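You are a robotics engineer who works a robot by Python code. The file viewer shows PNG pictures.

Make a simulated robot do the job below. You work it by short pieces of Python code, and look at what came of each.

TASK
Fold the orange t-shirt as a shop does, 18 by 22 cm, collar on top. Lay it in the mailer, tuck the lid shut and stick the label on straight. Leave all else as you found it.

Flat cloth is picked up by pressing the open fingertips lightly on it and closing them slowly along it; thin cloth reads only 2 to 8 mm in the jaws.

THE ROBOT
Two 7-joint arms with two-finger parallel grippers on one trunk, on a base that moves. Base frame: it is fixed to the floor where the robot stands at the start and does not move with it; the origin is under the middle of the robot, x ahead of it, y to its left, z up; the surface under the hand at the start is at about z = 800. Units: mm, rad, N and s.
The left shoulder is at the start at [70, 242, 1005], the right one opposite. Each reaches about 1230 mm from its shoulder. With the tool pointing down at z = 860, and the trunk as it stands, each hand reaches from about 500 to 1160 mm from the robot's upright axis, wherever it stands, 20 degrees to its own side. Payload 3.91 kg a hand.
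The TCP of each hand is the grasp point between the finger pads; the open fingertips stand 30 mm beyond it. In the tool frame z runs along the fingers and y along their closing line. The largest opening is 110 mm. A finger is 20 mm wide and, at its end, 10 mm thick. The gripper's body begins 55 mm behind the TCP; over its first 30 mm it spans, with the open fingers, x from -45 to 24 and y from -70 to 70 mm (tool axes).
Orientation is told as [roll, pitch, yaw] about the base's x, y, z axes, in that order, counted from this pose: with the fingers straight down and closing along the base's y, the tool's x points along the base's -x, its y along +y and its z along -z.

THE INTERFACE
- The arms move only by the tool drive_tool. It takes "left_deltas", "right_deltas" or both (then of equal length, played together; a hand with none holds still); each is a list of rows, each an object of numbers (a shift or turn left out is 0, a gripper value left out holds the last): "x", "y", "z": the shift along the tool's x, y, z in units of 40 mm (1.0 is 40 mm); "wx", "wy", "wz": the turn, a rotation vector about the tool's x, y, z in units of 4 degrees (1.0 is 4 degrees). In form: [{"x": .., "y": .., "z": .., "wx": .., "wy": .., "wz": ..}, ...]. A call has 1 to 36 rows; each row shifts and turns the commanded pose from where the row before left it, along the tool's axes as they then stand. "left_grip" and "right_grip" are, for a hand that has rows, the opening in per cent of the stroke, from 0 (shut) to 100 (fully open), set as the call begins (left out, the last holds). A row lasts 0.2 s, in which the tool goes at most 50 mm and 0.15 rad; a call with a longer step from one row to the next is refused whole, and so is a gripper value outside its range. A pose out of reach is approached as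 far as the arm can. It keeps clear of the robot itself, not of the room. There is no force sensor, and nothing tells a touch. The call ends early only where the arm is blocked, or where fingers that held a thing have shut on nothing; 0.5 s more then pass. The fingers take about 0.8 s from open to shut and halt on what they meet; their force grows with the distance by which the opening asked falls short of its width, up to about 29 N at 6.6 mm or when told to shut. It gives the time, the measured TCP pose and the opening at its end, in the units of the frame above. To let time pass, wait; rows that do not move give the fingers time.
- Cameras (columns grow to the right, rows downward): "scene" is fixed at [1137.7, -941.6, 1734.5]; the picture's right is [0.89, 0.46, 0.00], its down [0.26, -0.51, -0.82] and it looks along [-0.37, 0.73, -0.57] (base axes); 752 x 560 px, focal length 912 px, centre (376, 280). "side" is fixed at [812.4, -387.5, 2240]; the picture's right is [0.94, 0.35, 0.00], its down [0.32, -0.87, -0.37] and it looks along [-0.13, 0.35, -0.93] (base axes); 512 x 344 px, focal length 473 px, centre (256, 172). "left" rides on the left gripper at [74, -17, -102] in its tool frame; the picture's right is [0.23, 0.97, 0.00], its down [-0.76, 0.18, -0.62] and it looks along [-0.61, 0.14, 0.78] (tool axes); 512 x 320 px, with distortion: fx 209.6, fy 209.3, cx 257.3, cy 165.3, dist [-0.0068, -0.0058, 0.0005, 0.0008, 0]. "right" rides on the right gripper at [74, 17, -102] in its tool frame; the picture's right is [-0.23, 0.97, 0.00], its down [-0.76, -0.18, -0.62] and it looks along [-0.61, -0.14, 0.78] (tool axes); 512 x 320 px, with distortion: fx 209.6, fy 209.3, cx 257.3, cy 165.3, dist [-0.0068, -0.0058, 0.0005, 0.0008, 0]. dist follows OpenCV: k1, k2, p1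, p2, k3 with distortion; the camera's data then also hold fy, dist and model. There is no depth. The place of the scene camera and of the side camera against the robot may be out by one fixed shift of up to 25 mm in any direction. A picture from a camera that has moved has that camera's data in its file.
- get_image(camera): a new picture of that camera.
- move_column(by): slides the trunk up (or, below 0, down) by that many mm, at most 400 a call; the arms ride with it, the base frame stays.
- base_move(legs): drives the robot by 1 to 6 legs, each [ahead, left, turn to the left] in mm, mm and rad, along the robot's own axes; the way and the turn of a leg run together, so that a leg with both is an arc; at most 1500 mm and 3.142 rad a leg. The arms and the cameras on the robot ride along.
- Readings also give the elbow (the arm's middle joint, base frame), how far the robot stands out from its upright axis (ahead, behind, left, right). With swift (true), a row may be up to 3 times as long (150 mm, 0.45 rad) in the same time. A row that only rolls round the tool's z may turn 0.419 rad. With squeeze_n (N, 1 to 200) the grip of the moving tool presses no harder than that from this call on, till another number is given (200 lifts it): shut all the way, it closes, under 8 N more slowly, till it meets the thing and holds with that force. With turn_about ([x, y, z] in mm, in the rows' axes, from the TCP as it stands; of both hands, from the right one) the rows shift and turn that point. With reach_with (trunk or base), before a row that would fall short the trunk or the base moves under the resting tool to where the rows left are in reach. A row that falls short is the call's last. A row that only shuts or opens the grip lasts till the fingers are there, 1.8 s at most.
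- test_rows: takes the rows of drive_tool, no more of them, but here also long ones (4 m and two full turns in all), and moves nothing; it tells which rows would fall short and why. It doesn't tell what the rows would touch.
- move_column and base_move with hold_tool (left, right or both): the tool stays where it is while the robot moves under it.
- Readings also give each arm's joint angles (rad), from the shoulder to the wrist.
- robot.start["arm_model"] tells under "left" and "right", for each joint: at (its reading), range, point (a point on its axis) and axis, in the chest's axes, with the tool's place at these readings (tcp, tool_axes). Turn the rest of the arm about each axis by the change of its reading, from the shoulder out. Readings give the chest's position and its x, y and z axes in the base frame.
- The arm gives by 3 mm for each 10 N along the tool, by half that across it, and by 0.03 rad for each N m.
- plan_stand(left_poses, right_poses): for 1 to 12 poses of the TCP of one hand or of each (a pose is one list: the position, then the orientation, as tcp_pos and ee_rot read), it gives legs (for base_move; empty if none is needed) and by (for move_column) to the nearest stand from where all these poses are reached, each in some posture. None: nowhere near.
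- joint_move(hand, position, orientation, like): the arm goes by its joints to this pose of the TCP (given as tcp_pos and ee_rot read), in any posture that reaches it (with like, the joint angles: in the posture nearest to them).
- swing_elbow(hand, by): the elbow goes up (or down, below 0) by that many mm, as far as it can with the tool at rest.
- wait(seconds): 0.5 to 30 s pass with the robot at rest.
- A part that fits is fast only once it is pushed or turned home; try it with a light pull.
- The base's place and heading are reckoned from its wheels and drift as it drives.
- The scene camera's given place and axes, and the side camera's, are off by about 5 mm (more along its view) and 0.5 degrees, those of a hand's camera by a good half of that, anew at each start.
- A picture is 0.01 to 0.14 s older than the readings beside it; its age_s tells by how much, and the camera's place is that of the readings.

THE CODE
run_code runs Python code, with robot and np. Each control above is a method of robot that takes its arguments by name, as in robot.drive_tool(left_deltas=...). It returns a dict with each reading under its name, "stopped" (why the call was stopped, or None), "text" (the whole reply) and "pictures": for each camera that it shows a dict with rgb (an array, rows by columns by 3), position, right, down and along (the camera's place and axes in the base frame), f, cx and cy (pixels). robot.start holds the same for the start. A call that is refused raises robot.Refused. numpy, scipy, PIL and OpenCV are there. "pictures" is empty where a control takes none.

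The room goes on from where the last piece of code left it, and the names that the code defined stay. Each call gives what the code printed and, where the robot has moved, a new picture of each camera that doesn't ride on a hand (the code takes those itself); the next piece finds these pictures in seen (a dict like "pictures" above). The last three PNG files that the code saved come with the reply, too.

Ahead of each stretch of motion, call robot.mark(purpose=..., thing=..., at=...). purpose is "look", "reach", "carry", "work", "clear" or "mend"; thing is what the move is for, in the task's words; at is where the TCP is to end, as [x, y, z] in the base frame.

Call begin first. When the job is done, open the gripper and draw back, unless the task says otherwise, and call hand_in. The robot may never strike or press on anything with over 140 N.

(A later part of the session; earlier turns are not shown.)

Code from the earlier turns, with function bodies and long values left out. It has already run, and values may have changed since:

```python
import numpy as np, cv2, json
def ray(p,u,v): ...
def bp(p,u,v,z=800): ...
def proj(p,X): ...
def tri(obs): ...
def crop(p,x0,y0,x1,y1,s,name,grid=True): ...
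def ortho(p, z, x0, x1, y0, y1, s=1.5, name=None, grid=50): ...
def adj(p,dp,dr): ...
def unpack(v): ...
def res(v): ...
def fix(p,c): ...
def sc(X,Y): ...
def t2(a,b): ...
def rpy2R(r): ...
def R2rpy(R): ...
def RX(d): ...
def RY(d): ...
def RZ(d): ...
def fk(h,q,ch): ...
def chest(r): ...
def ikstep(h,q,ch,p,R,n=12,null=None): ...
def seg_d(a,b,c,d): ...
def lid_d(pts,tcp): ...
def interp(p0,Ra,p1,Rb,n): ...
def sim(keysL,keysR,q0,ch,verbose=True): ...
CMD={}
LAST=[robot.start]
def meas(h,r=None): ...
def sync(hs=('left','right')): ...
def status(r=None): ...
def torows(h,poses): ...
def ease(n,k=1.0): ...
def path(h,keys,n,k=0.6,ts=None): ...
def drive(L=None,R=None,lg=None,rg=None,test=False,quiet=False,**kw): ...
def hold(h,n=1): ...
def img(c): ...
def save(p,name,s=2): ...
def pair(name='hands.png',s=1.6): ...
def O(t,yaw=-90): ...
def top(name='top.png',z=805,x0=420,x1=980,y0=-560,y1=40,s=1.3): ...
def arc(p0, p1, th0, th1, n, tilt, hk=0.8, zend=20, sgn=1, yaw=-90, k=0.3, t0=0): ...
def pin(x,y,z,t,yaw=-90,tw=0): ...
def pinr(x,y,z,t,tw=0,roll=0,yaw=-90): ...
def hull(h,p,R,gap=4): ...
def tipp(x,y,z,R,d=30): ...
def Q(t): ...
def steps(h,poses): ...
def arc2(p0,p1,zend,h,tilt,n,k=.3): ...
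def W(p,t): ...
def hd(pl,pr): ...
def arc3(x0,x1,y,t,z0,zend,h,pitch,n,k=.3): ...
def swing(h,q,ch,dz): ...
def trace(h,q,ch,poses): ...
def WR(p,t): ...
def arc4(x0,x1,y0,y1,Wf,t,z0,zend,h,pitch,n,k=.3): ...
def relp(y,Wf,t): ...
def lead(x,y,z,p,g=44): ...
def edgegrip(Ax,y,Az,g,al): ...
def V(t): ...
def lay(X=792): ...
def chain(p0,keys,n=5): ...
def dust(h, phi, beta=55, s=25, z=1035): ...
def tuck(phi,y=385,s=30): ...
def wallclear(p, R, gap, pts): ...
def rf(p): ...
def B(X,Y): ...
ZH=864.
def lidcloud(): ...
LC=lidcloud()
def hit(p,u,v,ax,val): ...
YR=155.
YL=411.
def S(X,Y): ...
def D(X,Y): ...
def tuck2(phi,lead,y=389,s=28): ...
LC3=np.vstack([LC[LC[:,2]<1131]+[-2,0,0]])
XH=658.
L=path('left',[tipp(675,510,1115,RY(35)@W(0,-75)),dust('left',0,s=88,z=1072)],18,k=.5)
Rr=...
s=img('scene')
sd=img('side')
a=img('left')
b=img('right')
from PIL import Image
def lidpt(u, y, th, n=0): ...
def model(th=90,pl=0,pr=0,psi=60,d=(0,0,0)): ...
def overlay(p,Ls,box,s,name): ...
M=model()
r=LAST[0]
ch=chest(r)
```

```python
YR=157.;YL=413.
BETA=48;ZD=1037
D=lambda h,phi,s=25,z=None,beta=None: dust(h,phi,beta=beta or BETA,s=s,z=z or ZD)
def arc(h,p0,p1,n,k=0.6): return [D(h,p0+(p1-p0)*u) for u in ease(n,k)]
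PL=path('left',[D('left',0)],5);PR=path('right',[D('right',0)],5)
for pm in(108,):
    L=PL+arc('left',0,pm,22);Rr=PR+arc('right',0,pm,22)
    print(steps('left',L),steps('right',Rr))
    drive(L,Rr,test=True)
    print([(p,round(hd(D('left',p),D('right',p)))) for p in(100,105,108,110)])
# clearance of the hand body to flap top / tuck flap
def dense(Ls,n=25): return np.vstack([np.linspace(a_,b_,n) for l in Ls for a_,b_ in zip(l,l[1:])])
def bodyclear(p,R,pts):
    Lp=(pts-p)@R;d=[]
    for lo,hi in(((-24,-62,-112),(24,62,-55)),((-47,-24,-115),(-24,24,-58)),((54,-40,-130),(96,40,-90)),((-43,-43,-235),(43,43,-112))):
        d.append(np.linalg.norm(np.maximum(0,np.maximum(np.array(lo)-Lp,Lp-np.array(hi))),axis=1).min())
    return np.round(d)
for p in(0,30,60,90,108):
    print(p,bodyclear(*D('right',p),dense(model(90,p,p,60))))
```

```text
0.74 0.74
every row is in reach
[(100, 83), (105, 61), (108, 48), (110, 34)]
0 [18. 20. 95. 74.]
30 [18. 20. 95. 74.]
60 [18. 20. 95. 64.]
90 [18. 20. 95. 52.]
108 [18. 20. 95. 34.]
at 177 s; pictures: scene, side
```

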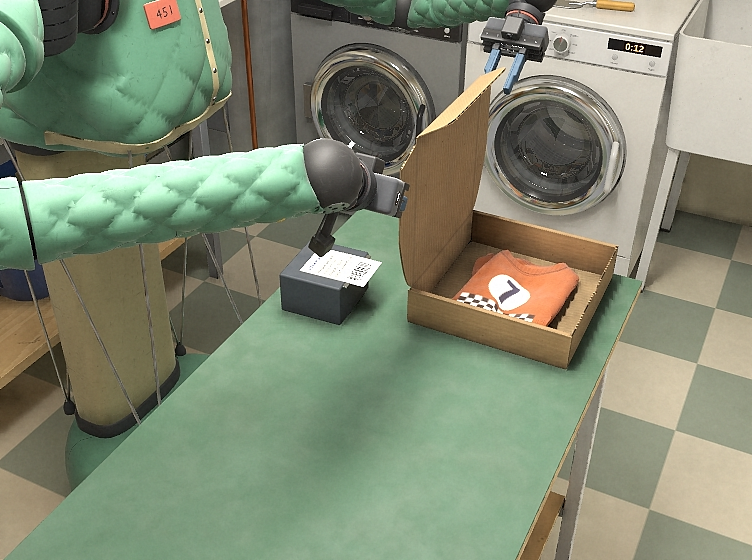

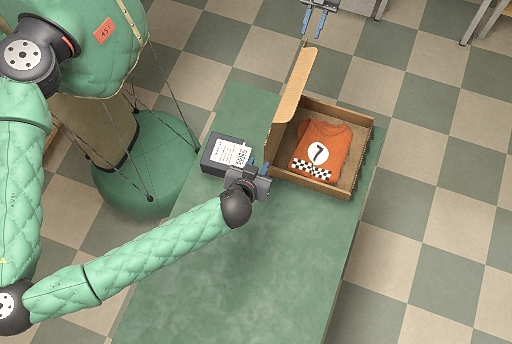

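```python
robot.mark(purpose='reach',thing='side flaps of the mailer lid',at=[float(v) for v in D('right',0)[0]])
drive(PL,PR,quiet=False)
drive(hold('left',1),hold('right',1),lg=5,rg=5)
robot.mark(purpose='work',thing='side flaps of the mailer lid',at=[float(v) for v in D('right',108)[0]])
drive(arc('left',0,55,11,0.4),arc('right',0,55,11,0.4))
s=img('scene');sd=img('side')
M=model(90,55,55,60)
overlay(rf(s),M,(340,20,660,390),3,'o1.png')
overlay(rf(sd),M,(230,0,410,215),5,'o2.png')
a,b=pair()
```

```text
t 178.8 stopped None base [14.8, 264.9, -0.008] chest [24.7, 262.2, 1284.2]
  left [ 657.6  459.9 1057.8] [-0.009, -0.84, -1.569] gap 30.4 | off cmd [-0.4 -0.4  0.7] [-0.1  0.3 -0.3] | elbow [305.0, 920.0, 1014.0] [0.579, 0.916, -0.527, 2.11, 1.716, -1.319, -0.714]
  right [ 658.5  108.8 1056.1] [0.003, -0.834, 1.571] gap 29.8 | off cmd [ 0.5 -0.9 -1. ] [-0.2  0.1  0.1] | elbow [363.0, -441.0, 1228.0] [1.368, 1.073, -1.527, 2.112, 1.96, -0.824, -0.775]
t 179.5 stopped None base [14.8, 264.9, -0.008] chest [24.4, 262.1, 1284.2]
  left [ 657.1  459.3 1057.9] [0.002, -0.836, -1.576] gap 5.0 | off cmd [-0.9 -1.   0.8] [ 0.1 -0.1 -0.2] | elbow [305.0, 920.0, 1015.0] [0.579, 0.916, -0.529, 2.112, 1.709, -1.319, -0.716]
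  right [ 658.2  108.9 1056.1] [0.0, -0.838, 1.574] gap 5.6 | off cmd [ 0.2 -0.8 -1. ] [0.  0.  0.2] | elbow [363.0, -441.0, 1227.0] [1.367, 1.073, -1.525, 2.112, 1.96, -0.82, -0.777]
t 182.4 stopped None base [14.8, 264.9, -0.008] chest [26.9, 262.4, 1284.9]
  left [ 695.2  440.4 1058.4] [0.0, -0.838, -2.531] gap 5.3 | off cmd [-1.5  0.3  1.3] [-0.  0. -0.] | elbow [444.0, 855.0, 1080.0] [0.991, 0.768, -0.944, 1.765, 2.059, -1.838, -1.47]
  right [ 697.   128.6 1056.9] [0.005, -0.84, 2.526] gap 6.4 | off cmd [ 0.3 -1.3 -0.2] [-0.1  0.2 -0.1] | elbow [482.0, -338.0, 1208.0] [1.372, 0.778, -1.477, 1.747, 2.255, -1.56, -1.59]
at 182 s; pictures: scene, side, o1.png, o2.png, hands.png
```

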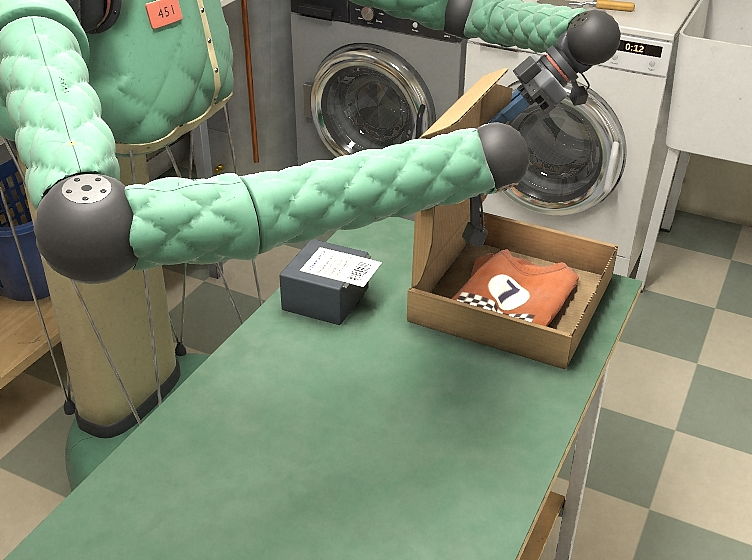

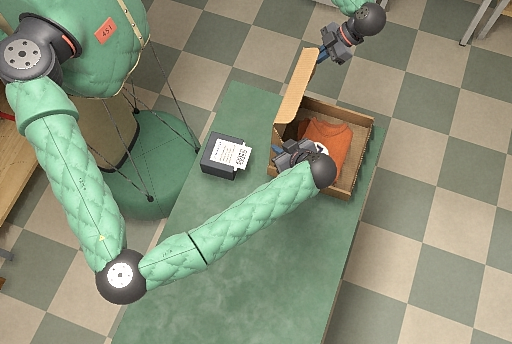

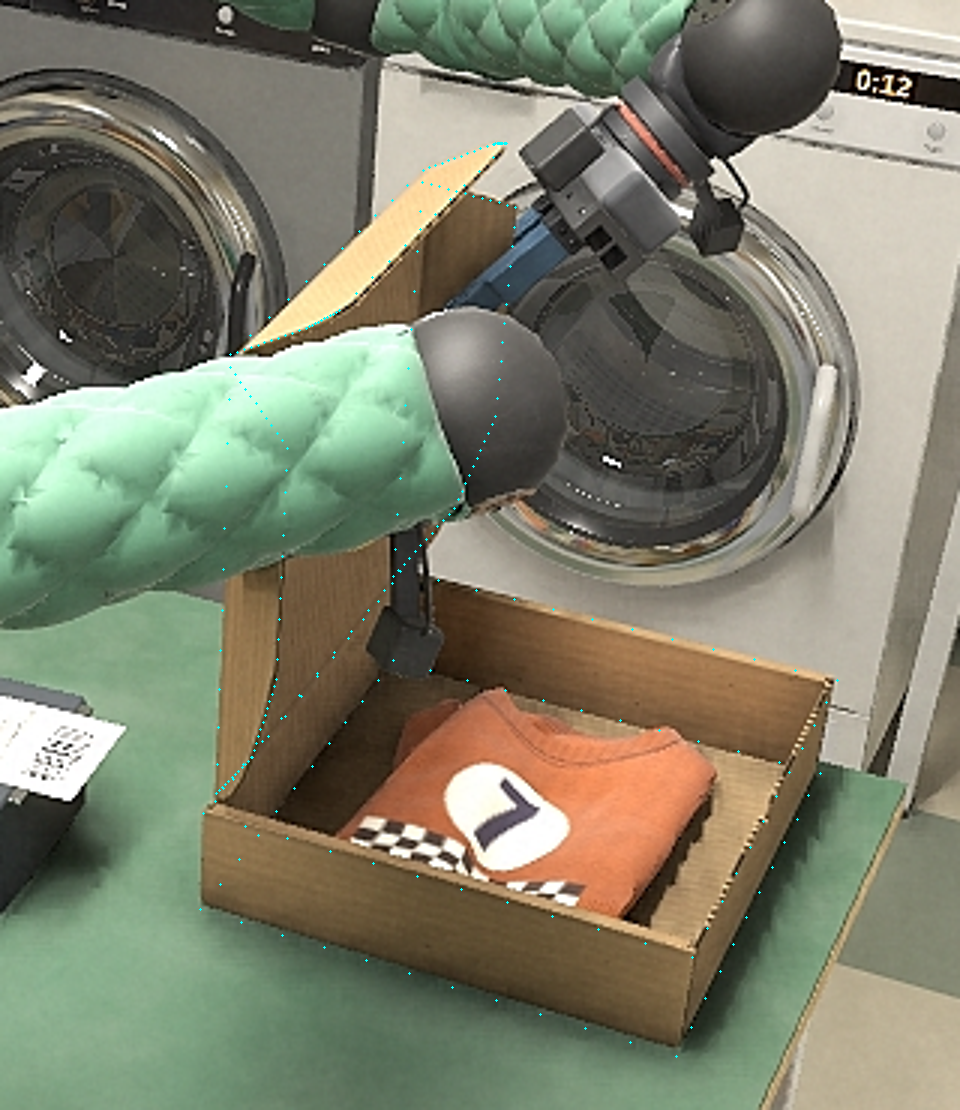

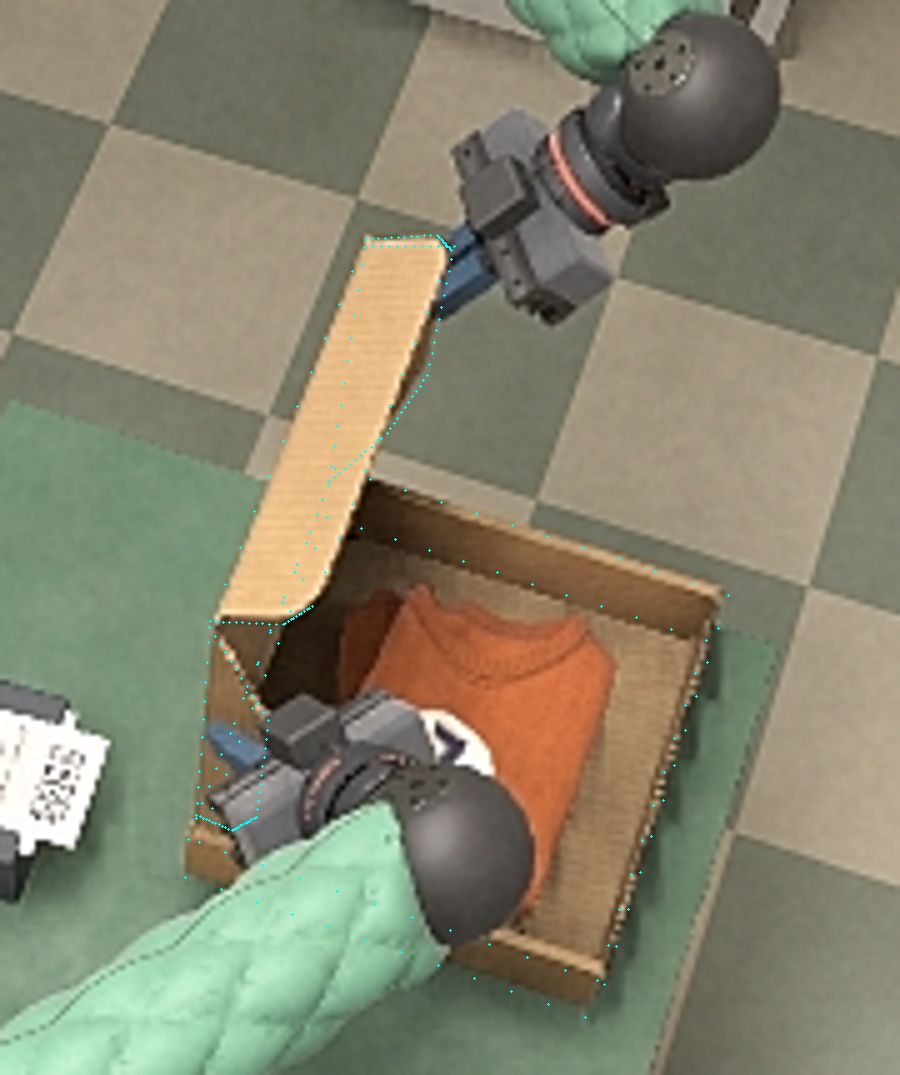

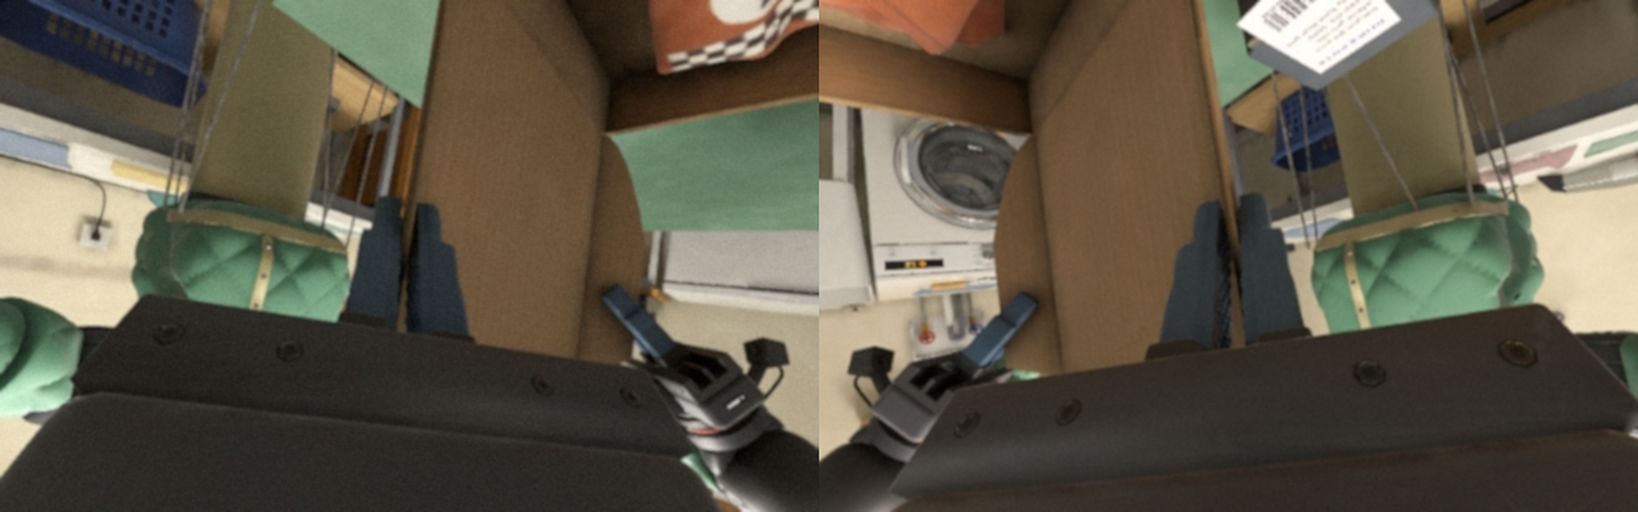

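```python
def arcs(h): return arc(h,55,110,11,0.7)+[D(h,110)]+arc(h,110,56,10,0.6)
L,Rr=arcs('left'),arcs('right')
print(steps('left',L),steps('right',Rr))
drive(L[:12],Rr[:12])
s=img('scene');sd=img('side')
M=model(90,110,110,60)
overlay(rf(s),M,(340,20,660,390),3,'o1.png')
a,b=pair()
ok=LAST[0]['stopped'] is None and all(np.linalg.norm(meas(h)[0]-CMD[h][0])<5 for h in('left','right'))
if ok:
    drive(L[12:],Rr[12:])
    robot.mark(purpose='clear',thing='side flaps of the mailer lid',at=[float(v) for v in D('right',50,s=74,z=1080)[0]])
    def out(h): return path(h,[D(h,53),D(h,50,s=74,z=1080)],7,ts=[1,3])
    drive(out('left'),out('right'),lg=22,rg=22)
    s=img('scene');sd=img('side');a,b=pair()
    overlay(rf(s),model(90,50,50,60),(340,20,660,390),3,'o2.png')
```

```text
0.81 0.81
t 185.3 stopped None base [14.8, 264.9, -0.008] chest [29.0, 262.6, 1279.5]
  left [ 701.5  397.7 1057.6] [-0.002, -0.845, 2.789] gap 5.0 | off cmd [-0.9  0.9  0.5] [ 0.2  0.4 -0.3] | elbow [561.0, 766.0, 1285.0] [1.595, 0.579, -1.766, 1.663, 2.15, -2.005, -2.327]
  right [ 703.3  171.8 1056.4] [-0.005, -0.845, -2.789] gap 6.7 | off cmd [ 0.9 -1.4 -0.7] [ 0.   0.5 -0. ] | elbow [577.0, -199.9, 1311.0] [1.653, 0.473, -1.85, 1.616, 2.217, -1.934, -2.337]
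STOPPED t: 186.7
left_tcp_pos: [703.5, 419.3, 1057.7]
left_ee_rot: [-0.004, -0.841, -2.992]
left_finger_gap: 4.4
left_joint angles: [1.593, 0.709, -1.766, 1.674, 2.314, -1.766, -2.016]
left_elbow: [524.0, 824.0, 1284.0]
right_tcp_pos: [705.4, 149.9, 1056.6]
right_ee_rot: [-0.002, -0.841, 2.997]
right_finger_gap: 6.0
right_joint angles: [1.667, 0.6, -1.873, 1.642, 2.384, -1.688, -2.039]
right_elbow: [544.0, -262.0, 1315.0]
left joints allow a turn about the tool's z of: [1.047, -5.411]
right joints allow a turn about the tool's z of: [5.411, -1.047]
trunk travel left (down, up): [-726.0, 214.0]
robot x, y, heading: [14.9, 264.9, -0.008]
stands out: [900.0, 270.0, 660.0, 610.0]
chest position: [28.0, 262.4, 1280.6]
chest axes: [[0.9999, -0.0089, -0.0108], [0.0089, 1.0, -0.0002], [0.0108, 0.0001, 0.9999]]
stopped in row 6 (left hand): the held thing left the tool; the commanded pose is now the measured one
t 186.7 stopped stopped in row 6 (left hand): the held thing left the tool; the commanded pose is now the measured one base [14.9, 264.9, -0.008] chest [28.0, 262.4, 1280.6]
  left [ 703.5  419.3 1057.7] [-0.004, -0.841, -2.992] gap 4.4 | off cmd [  6.3 -20.1   0.6] [  0.1   0.2 -25.6] | elbow [524.0, 824.0, 1284.0] [1.593, 0.709, -1.766, 1.674, 2.314, -1.766, -2.016]
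  right [ 705.4  149.9 1056.6] [-0.002, -0.841, 2.997] gap 6.0 | off cmd [ 8.2 19.3 -0.5] [ 0.1  0.1 25.6] | elbow [544.0, -262.0, 1315.0] [1.667, 0.6, -1.873, 1.642, 2.384, -1.688, -2.039]
t 189.2 stopped None base [14.8, 264.9, -0.008] chest [28.5, 262.7, 1278.5]
  left [ 750.7  435.5 1099.8] [-0.004, -0.839, -2.889] gap 22.6 | off cmd [ 18.9 -39.4  -0.3] [  0.1   0.1 -25.7] | elbow [524.0, 822.0, 1302.0] [1.639, 0.703, -1.751, 1.567, 2.372, -1.803, -1.988]
  right [ 751.9  132.9 1099.5] [-0.004, -0.845, 2.894] gap 22.3 | off cmd [20.1 37.8 -0.6] [ 0.3  0.3 25.6] | elbow [542.0, -264.0, 1331.0] [1.705, 0.606, -1.852, 1.541, 2.445, -1.731, -2.011]
at 189 s; pictures: scene, side, o1.png, hands.png, o2.png
```

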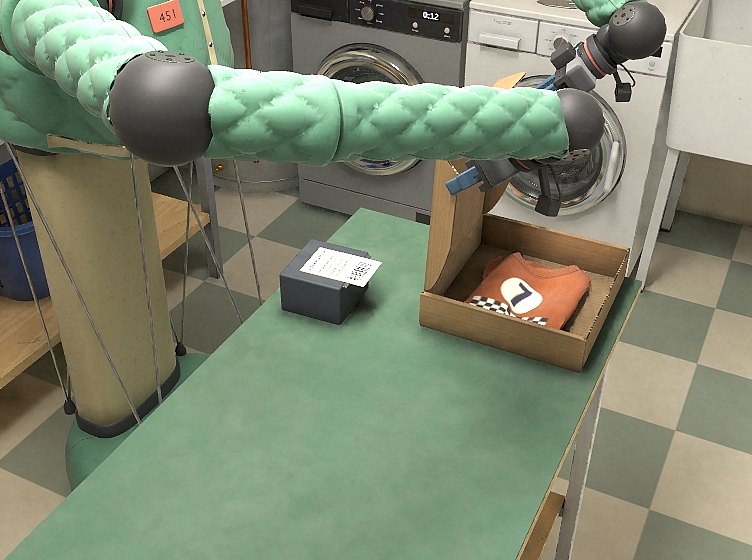

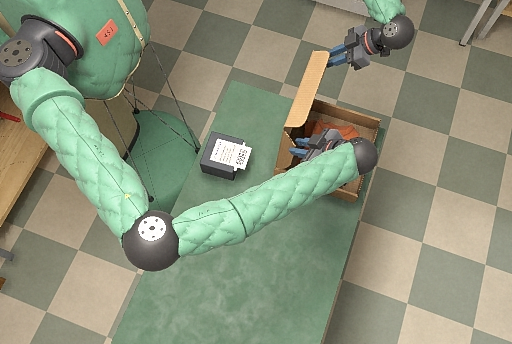

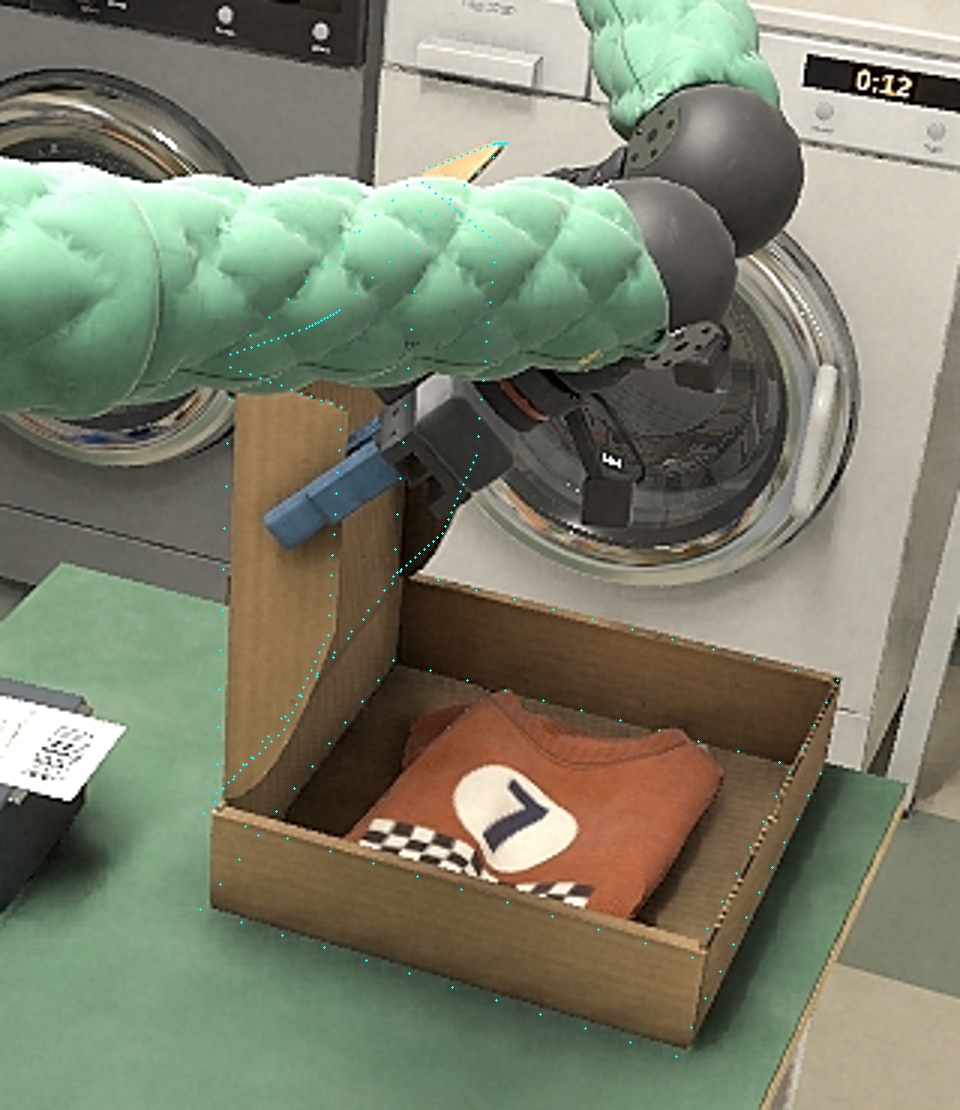

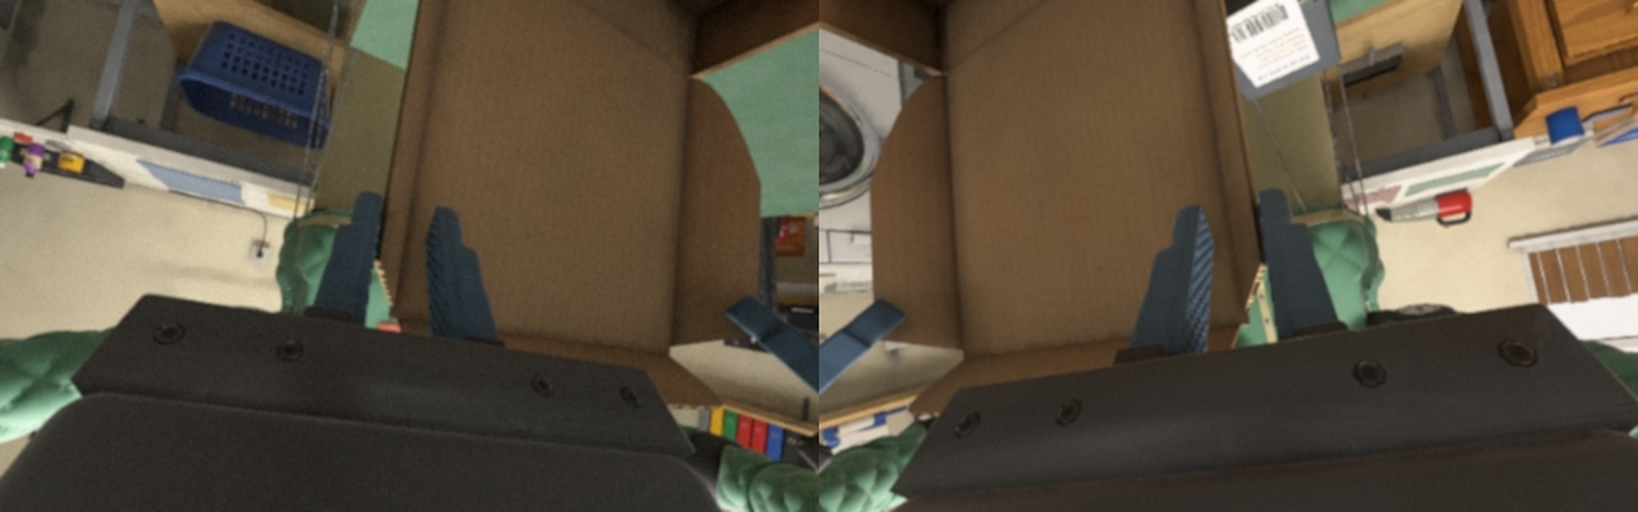

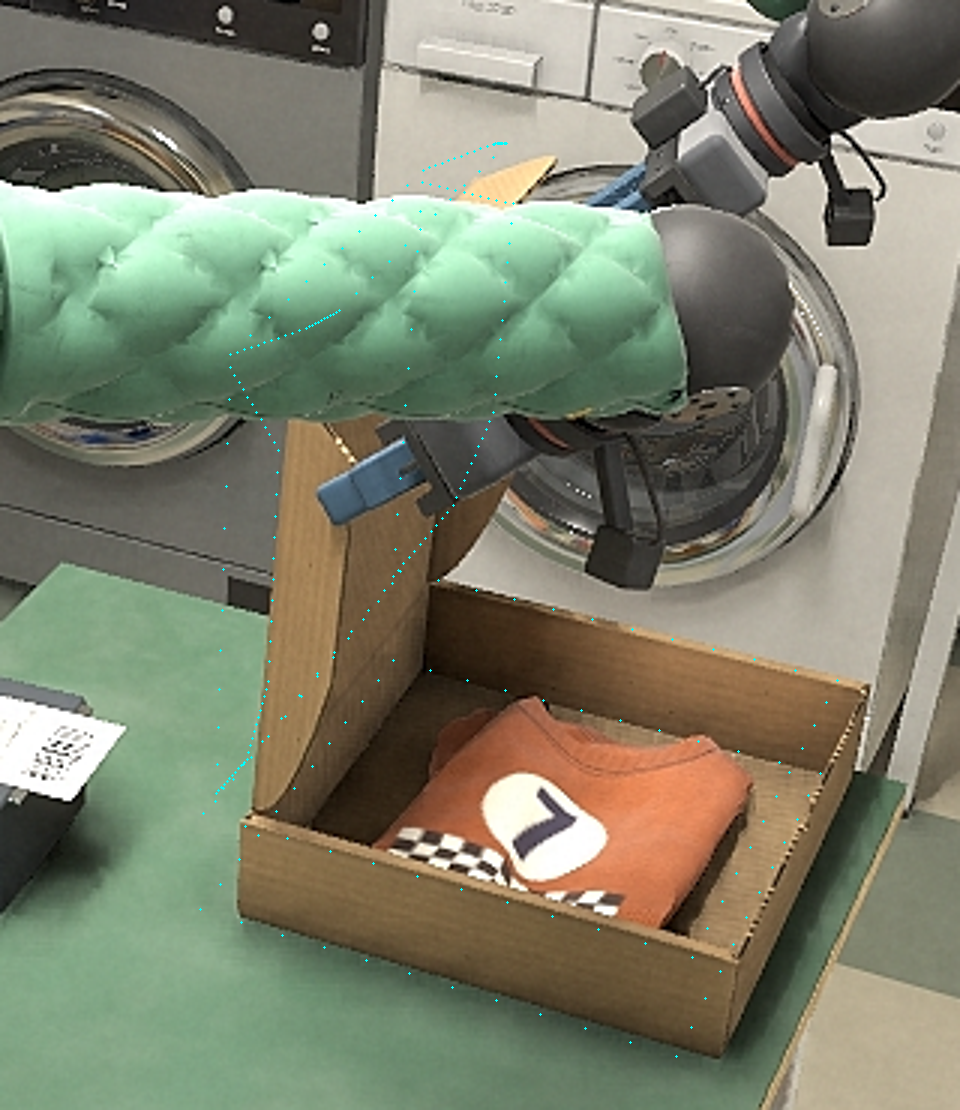

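```python
sync()
_drive=drive
def drive(L=None,R=None,test=False,**kw):
    r=_drive(L,R,test=test,**kw)
    if not test and r['stopped']:
        sync(); raise RuntimeError('stopped: '+str(r['stopped']))
    return r
status()
S=rf(s);SD=rf(sd)
crop(S,400,150,650,390,5,'c1.png')
crop(SD,260,30,420,215,6,'c2.png')
Image.fromarray(np.vstack([a['rgb'],b['rgb']])).resize((1280,1600),Image.BICUBIC).save('ab.png')
```

```text
t 189.2 stopped None base [14.8, 264.9, -0.008] chest [28.5, 262.7, 1278.5]
  left [ 750.7  435.5 1099.8] [-0.004, -0.839, -2.889] gap 22.6 | off cmd [0. 0. 0.] [0. 0. 0.] | elbow [524.0, 822.0, 1302.0] [1.639, 0.703, -1.751, 1.567, 2.372, -1.803, -1.988]
  right [ 751.9  132.9 1099.5] [-0.004, -0.845, 2.894] gap 22.3 | off cmd [0. 0. 0.] [0. 0. 0.] | elbow [542.0, -264.0, 1331.0] [1.705, 0.606, -1.852, 1.541, 2.445, -1.731, -2.011]
at 189 s; pictures: c1.png, c2.png, ab.png
```

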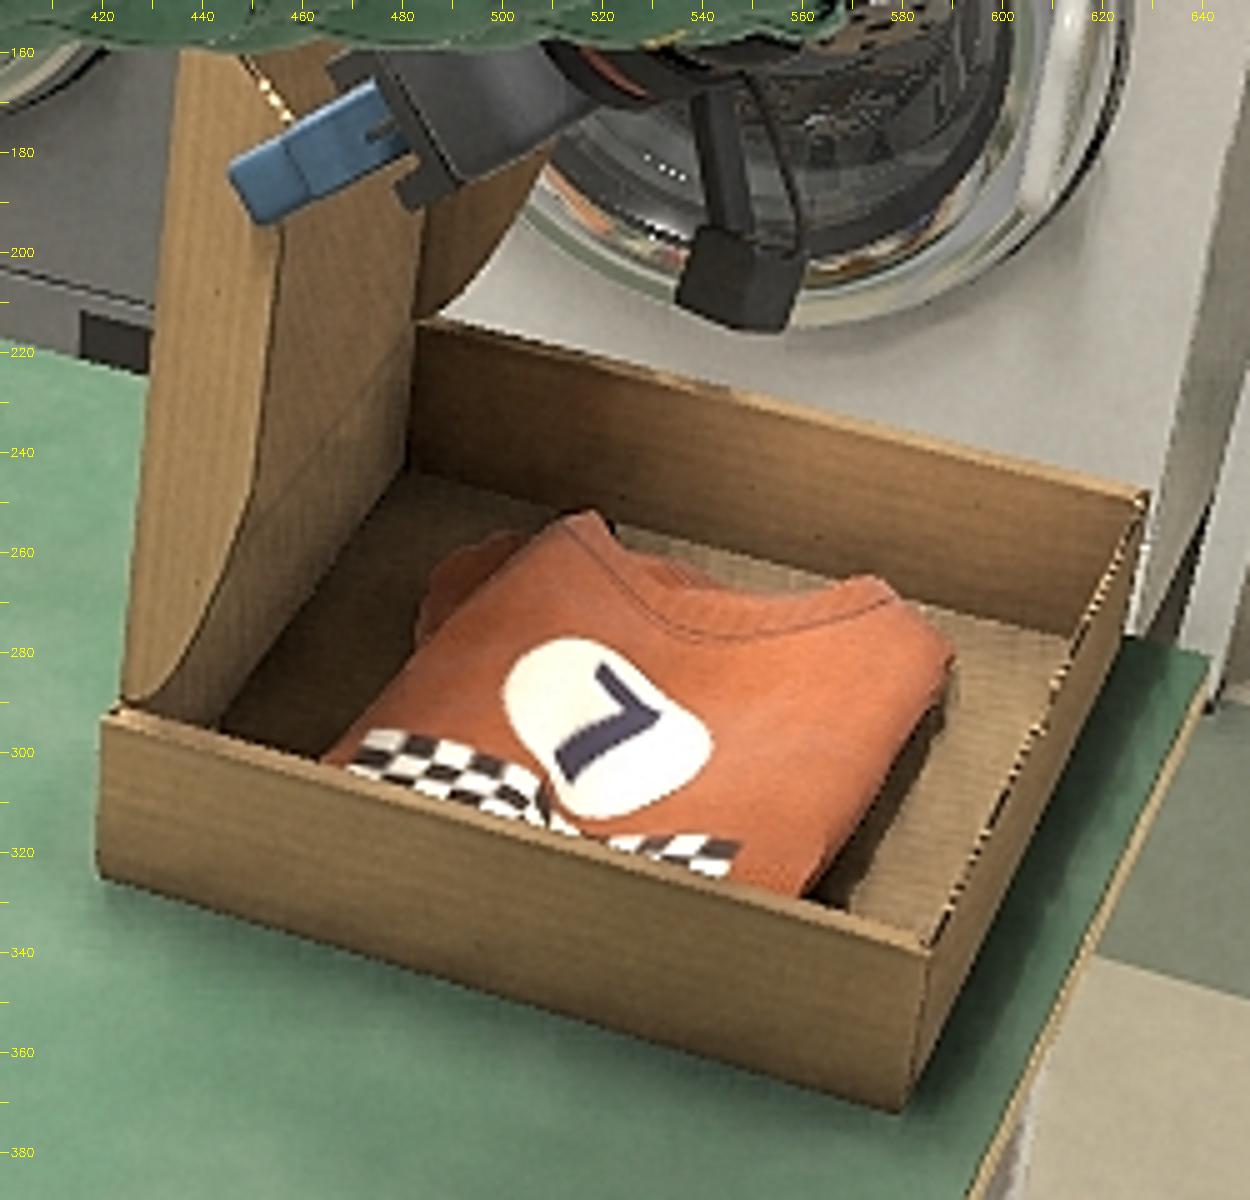

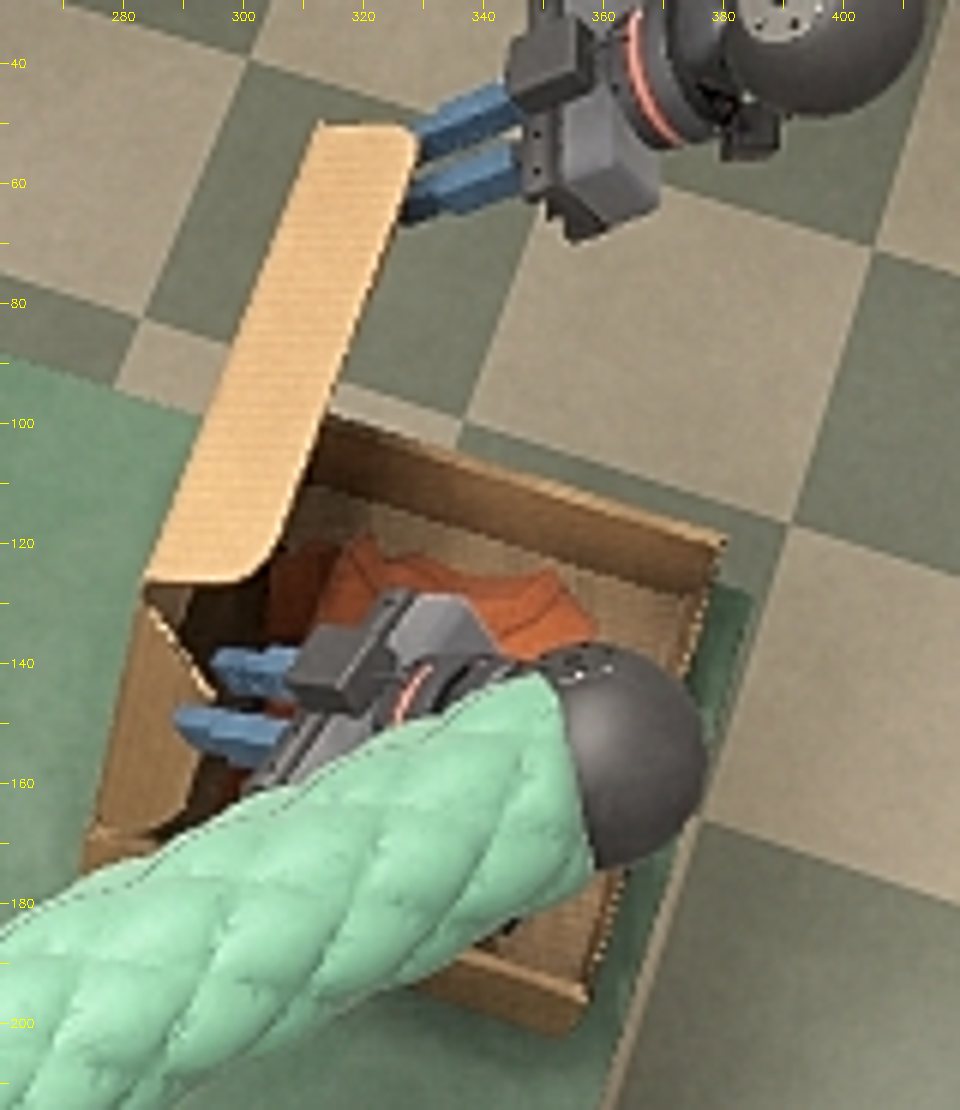

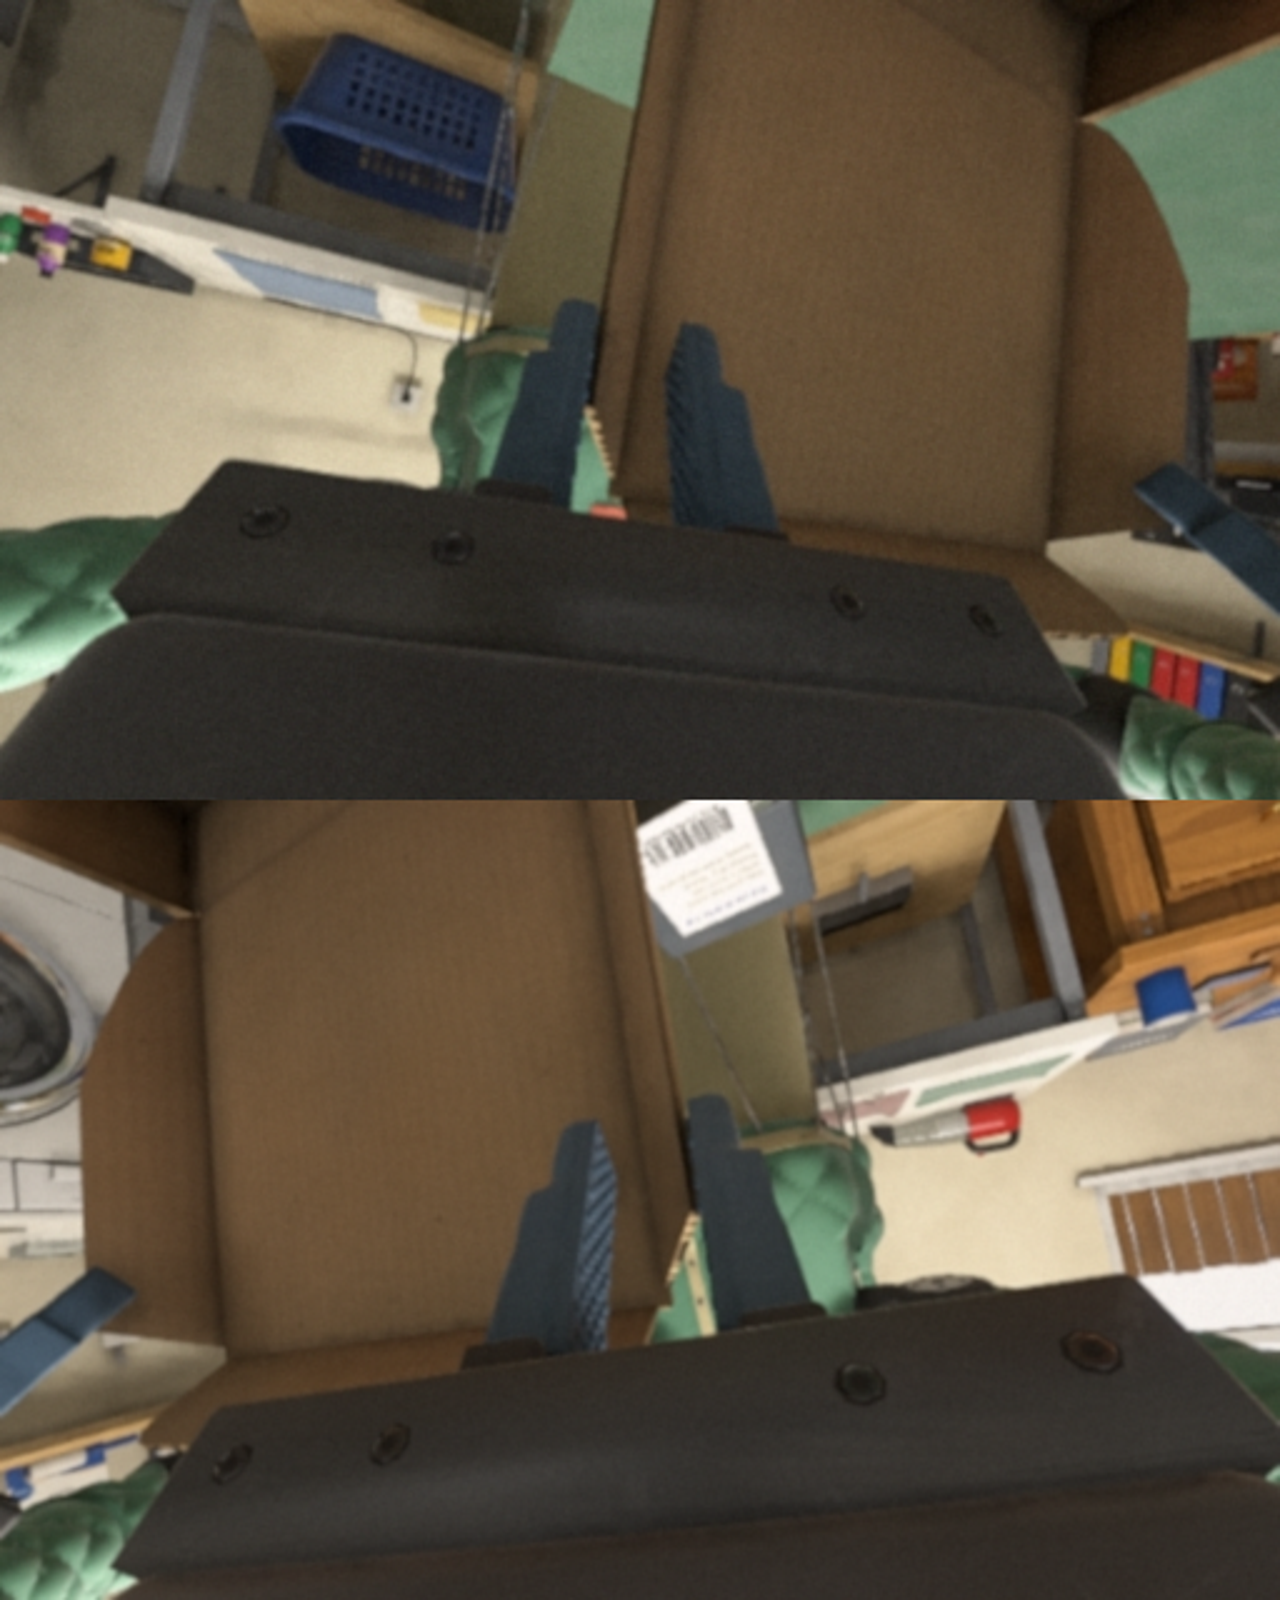

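```python
from scipy.optimize import least_squares
B0=dict(x=658.,y=285.,yaw=0.,th=90.,pl=60.,pr=60.,wd=55.,psi=60.,lt=56.,hw=128.,ll=266.,bw=142.5,bl=270.,zh=864.,zt=866.)
def bpt(P,x,y,z): return np.array([P['x'],P['y'],0])+RZ(P['yaw'])@np.array([x,y,z])
def lp(P,u,y,n=0):
    t=np.radians(P['th']);return bpt(P,u*np.cos(t)+n*np.sin(t),y,P['zh']+u*np.sin(t)-n*np.cos(t))
def fp(P,side,u,w):
    sg=1 if side=='left' else -1;ph=np.radians(P['pl' if sg>0 else 'pr'])
    return lp(P,u,sg*(P['hw']+w*np.cos(ph)),w*np.sin(ph))
def tp(P,y,w):
    ps=np.radians(P['psi']);return lp(P,P['ll']+w*np.cos(ps),y,w*np.sin(ps))
def mdl(P):
    hw,ll,wd,lt=P['hw'],P['ll'],P['wd'],P['lt']
    Ls=[[lp(P,0,-hw),lp(P,ll,-hw),lp(P,ll,hw),lp(P,0,hw),lp(P,0,-hw)]]
    for sd_ in('left','right'): Ls.append([fp(P,sd_,u,w) for u,w in((4,0),(14,17),(30,30),(55,43),(90,wd),(241,wd),(259,0))])
    Ls.append([tp(P,y,w) for y,w in((-hw,0),(-hw+6,lt-20),(-hw+14,lt-6),(-hw+30,lt),(hw-30,lt),(hw-14,lt-6),(hw-6,lt-20),(hw,0))])
    for z in(801,P['zt']): Ls.append([bpt(P,x,y*P['bw'],z) for x,y in((0,-1),(P['bl'],-1),(P['bl'],1),(0,1),(0,-1))])
    return [np.array(l) for l in Ls]
def fit(P,free,obs,prior={}):
    def res(v):
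        Q_=dict(P);Q_.update(zip(free,v));out=[]
        for p,uv,f in obs:
            g=np.atleast_2d(np.array(f(Q_)))
            if len(g)==1: out+=list(proj(p,g)[0]-uv)
            else:
                q_=proj(p,np.linspace(g[0],g[1],40));i=int(np.clip(np.argmin(np.linalg.norm(q_-uv,axis=1)),1,38))
                t=q_[i+1]-q_[i-1];t/=np.linalg.norm(t);d=uv-q_[i];out.append(t[0]*d[1]-t[1]*d[0])
        for k,(m,sg) in prior.items(): out.append((Q_[k]-m)/sg)
        return np.array(out)
    r_=least_squares(res,[P[k] for k in free]);Q_=dict(P);Q_.update(zip(free,r_.x))
    print({k:round(float(Q_[k]),1) for k in free},'res',r_.fun.round(1));return Q_
def px(x,y,sc,x0=0,y0=0): return np.array([x/sc+x0-0.5,y/sc+y0-0.5])
c1=lambda x,y:px(x,y,5,400,150);c2=lambda x,y:px(x,y,6,260,30);ha=lambda x,y:px(x,y,2.5);hb=lambda x,y:px(x,y-800,2.5)
crs=lambda sd_:(lambda P:[fp(P,sd_,0,0),fp(P,sd_,260,0)]);edg=lambda sd_:(lambda P:[fp(P,sd_,90,P['wd']),fp(P,sd_,241,P['wd'])])
obs=[(S,c1(100,877),lambda P:bpt(P,0,-P['bw'],801)),(S,c1(901,1113),lambda P:bpt(P,P['bl'],-P['bw'],801)),(S,c1(929,953),lambda P:bpt(P,P['bl'],-P['bw'],P['zt'])),(S,c1(1148,492),lambda P:bpt(P,P['bl'],P['bw'],P['zt'])),(S,c1(103,717),lambda P:bpt(P,0,-P['bw'],P['zt'])),
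(S,c1(180,55),crs('right')),(S,c1(126,680),crs('right')),(S,c1(280,235),edg('right')),(S,c1(254,490),edg('right')),(S,c1(424,220),crs('left')),
(SD,c2(727,540),lambda P:bpt(P,P['bl'],P['bw'],P['zt'])),(SD,c2(585,998),lambda P:bpt(P,P['bl'],-P['bw'],P['zt'])),(SD,c2(146,582),lambda P:lp(P,P['ll'],-P['hw'])),(SD,c2(318,126),lambda P:lp(P,P['ll'],P['hw'])),(SD,c2(216,698),lambda P:fp(P,'right',241,P['wd'])),
(SD,c2(400,215),lambda P:[tp(P,-100,P['lt']),tp(P,100,P['lt'])]),(SD,c2(300,480),lambda P:[tp(P,-100,P['lt']),tp(P,100,P['lt'])]),
(a,ha(1078,130),crs('right')),(a,ha(1047,535),crs('right')),(a,ha(1190,295),edg('right')),(a,ha(1186,465),edg('right')),(a,ha(640,100),edg('left')),(a,ha(596,380),edg('left')),(a,ha(672,100),crs('left')),(a,ha(625,450),crs('left')),
(b,hb(198,925),crs('left')),(b,hb(222,1340),crs('left')),(b,hb(82,1090),edg('left')),(b,hb(86,1260),edg('left')),(b,hb(655,950),edg('right')),(b,hb(690,1190),edg('right')),(b,hb(606,950),crs('right')),(b,hb(658,1270),crs('right'))]
P1=fit(dict(B0,x=680),['x','y','yaw','th','pl','pr','wd','psi','hw','ll','bw','bl','zt'],obs)
for h in('left','right'):
    p,R=CMD[h];print(h,'tip',(p+30*R[:,2]).round(1),'edge',fp(P1,h,228,P1['wd']).round(1),'edge in tool',((fp(P1,h,228,P1['wd'])-p)@R).round(1))
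Image.fromarray(np.vstack([overlay(a,mdl(P1),(0,0,512,260),2.5,None),overlay(b,mdl(P1),(0,0,512,260),2.5,None)])).save('o3.png')
overlay(S,mdl(P1),(400,50,660,390),3.5,'o1.png')
```

```text
{'x': 680.8, 'y': 288.4, 'yaw': -0.3, 'th': 87.6, 'pl': 59.8, 'pr': 54.6, 'wd': 54.5, 'psi': 56.3, 'hw': 129.7, 'll': 263.4, 'bw': 140.4, 'bl': 267.4, 'zt': 866.2} res [ 0.6 -0.9 -1.5  1.  -1.3 -0.   1.8  0.9  1.3 -1.  -0.5  0.2  2.   2.2
 -1.8  0.9  0.6 -0.   0.9 -0.3  1.2  2.3 -0.4 -0.9  1.4 -0.2  0.2 -0.6
  1.6  1.8  1.   0.9 -0.7  1.3 -2.7  2.1  2.3  0.1  0.6 -1.6  0.  -0.
 -1.2]
left tip [ 729.1  430.  1079.8] edge [ 738.3  445.2 1089.8] edge in tool [  1.  -12.4  13.8]
right tip [ 730.2  138.5 1079.6] edge [ 733.9  126.8 1089.9] edge in tool [-3.5 10.4 18.3]
at 189 s; pictures: o3.png, o1.png
```

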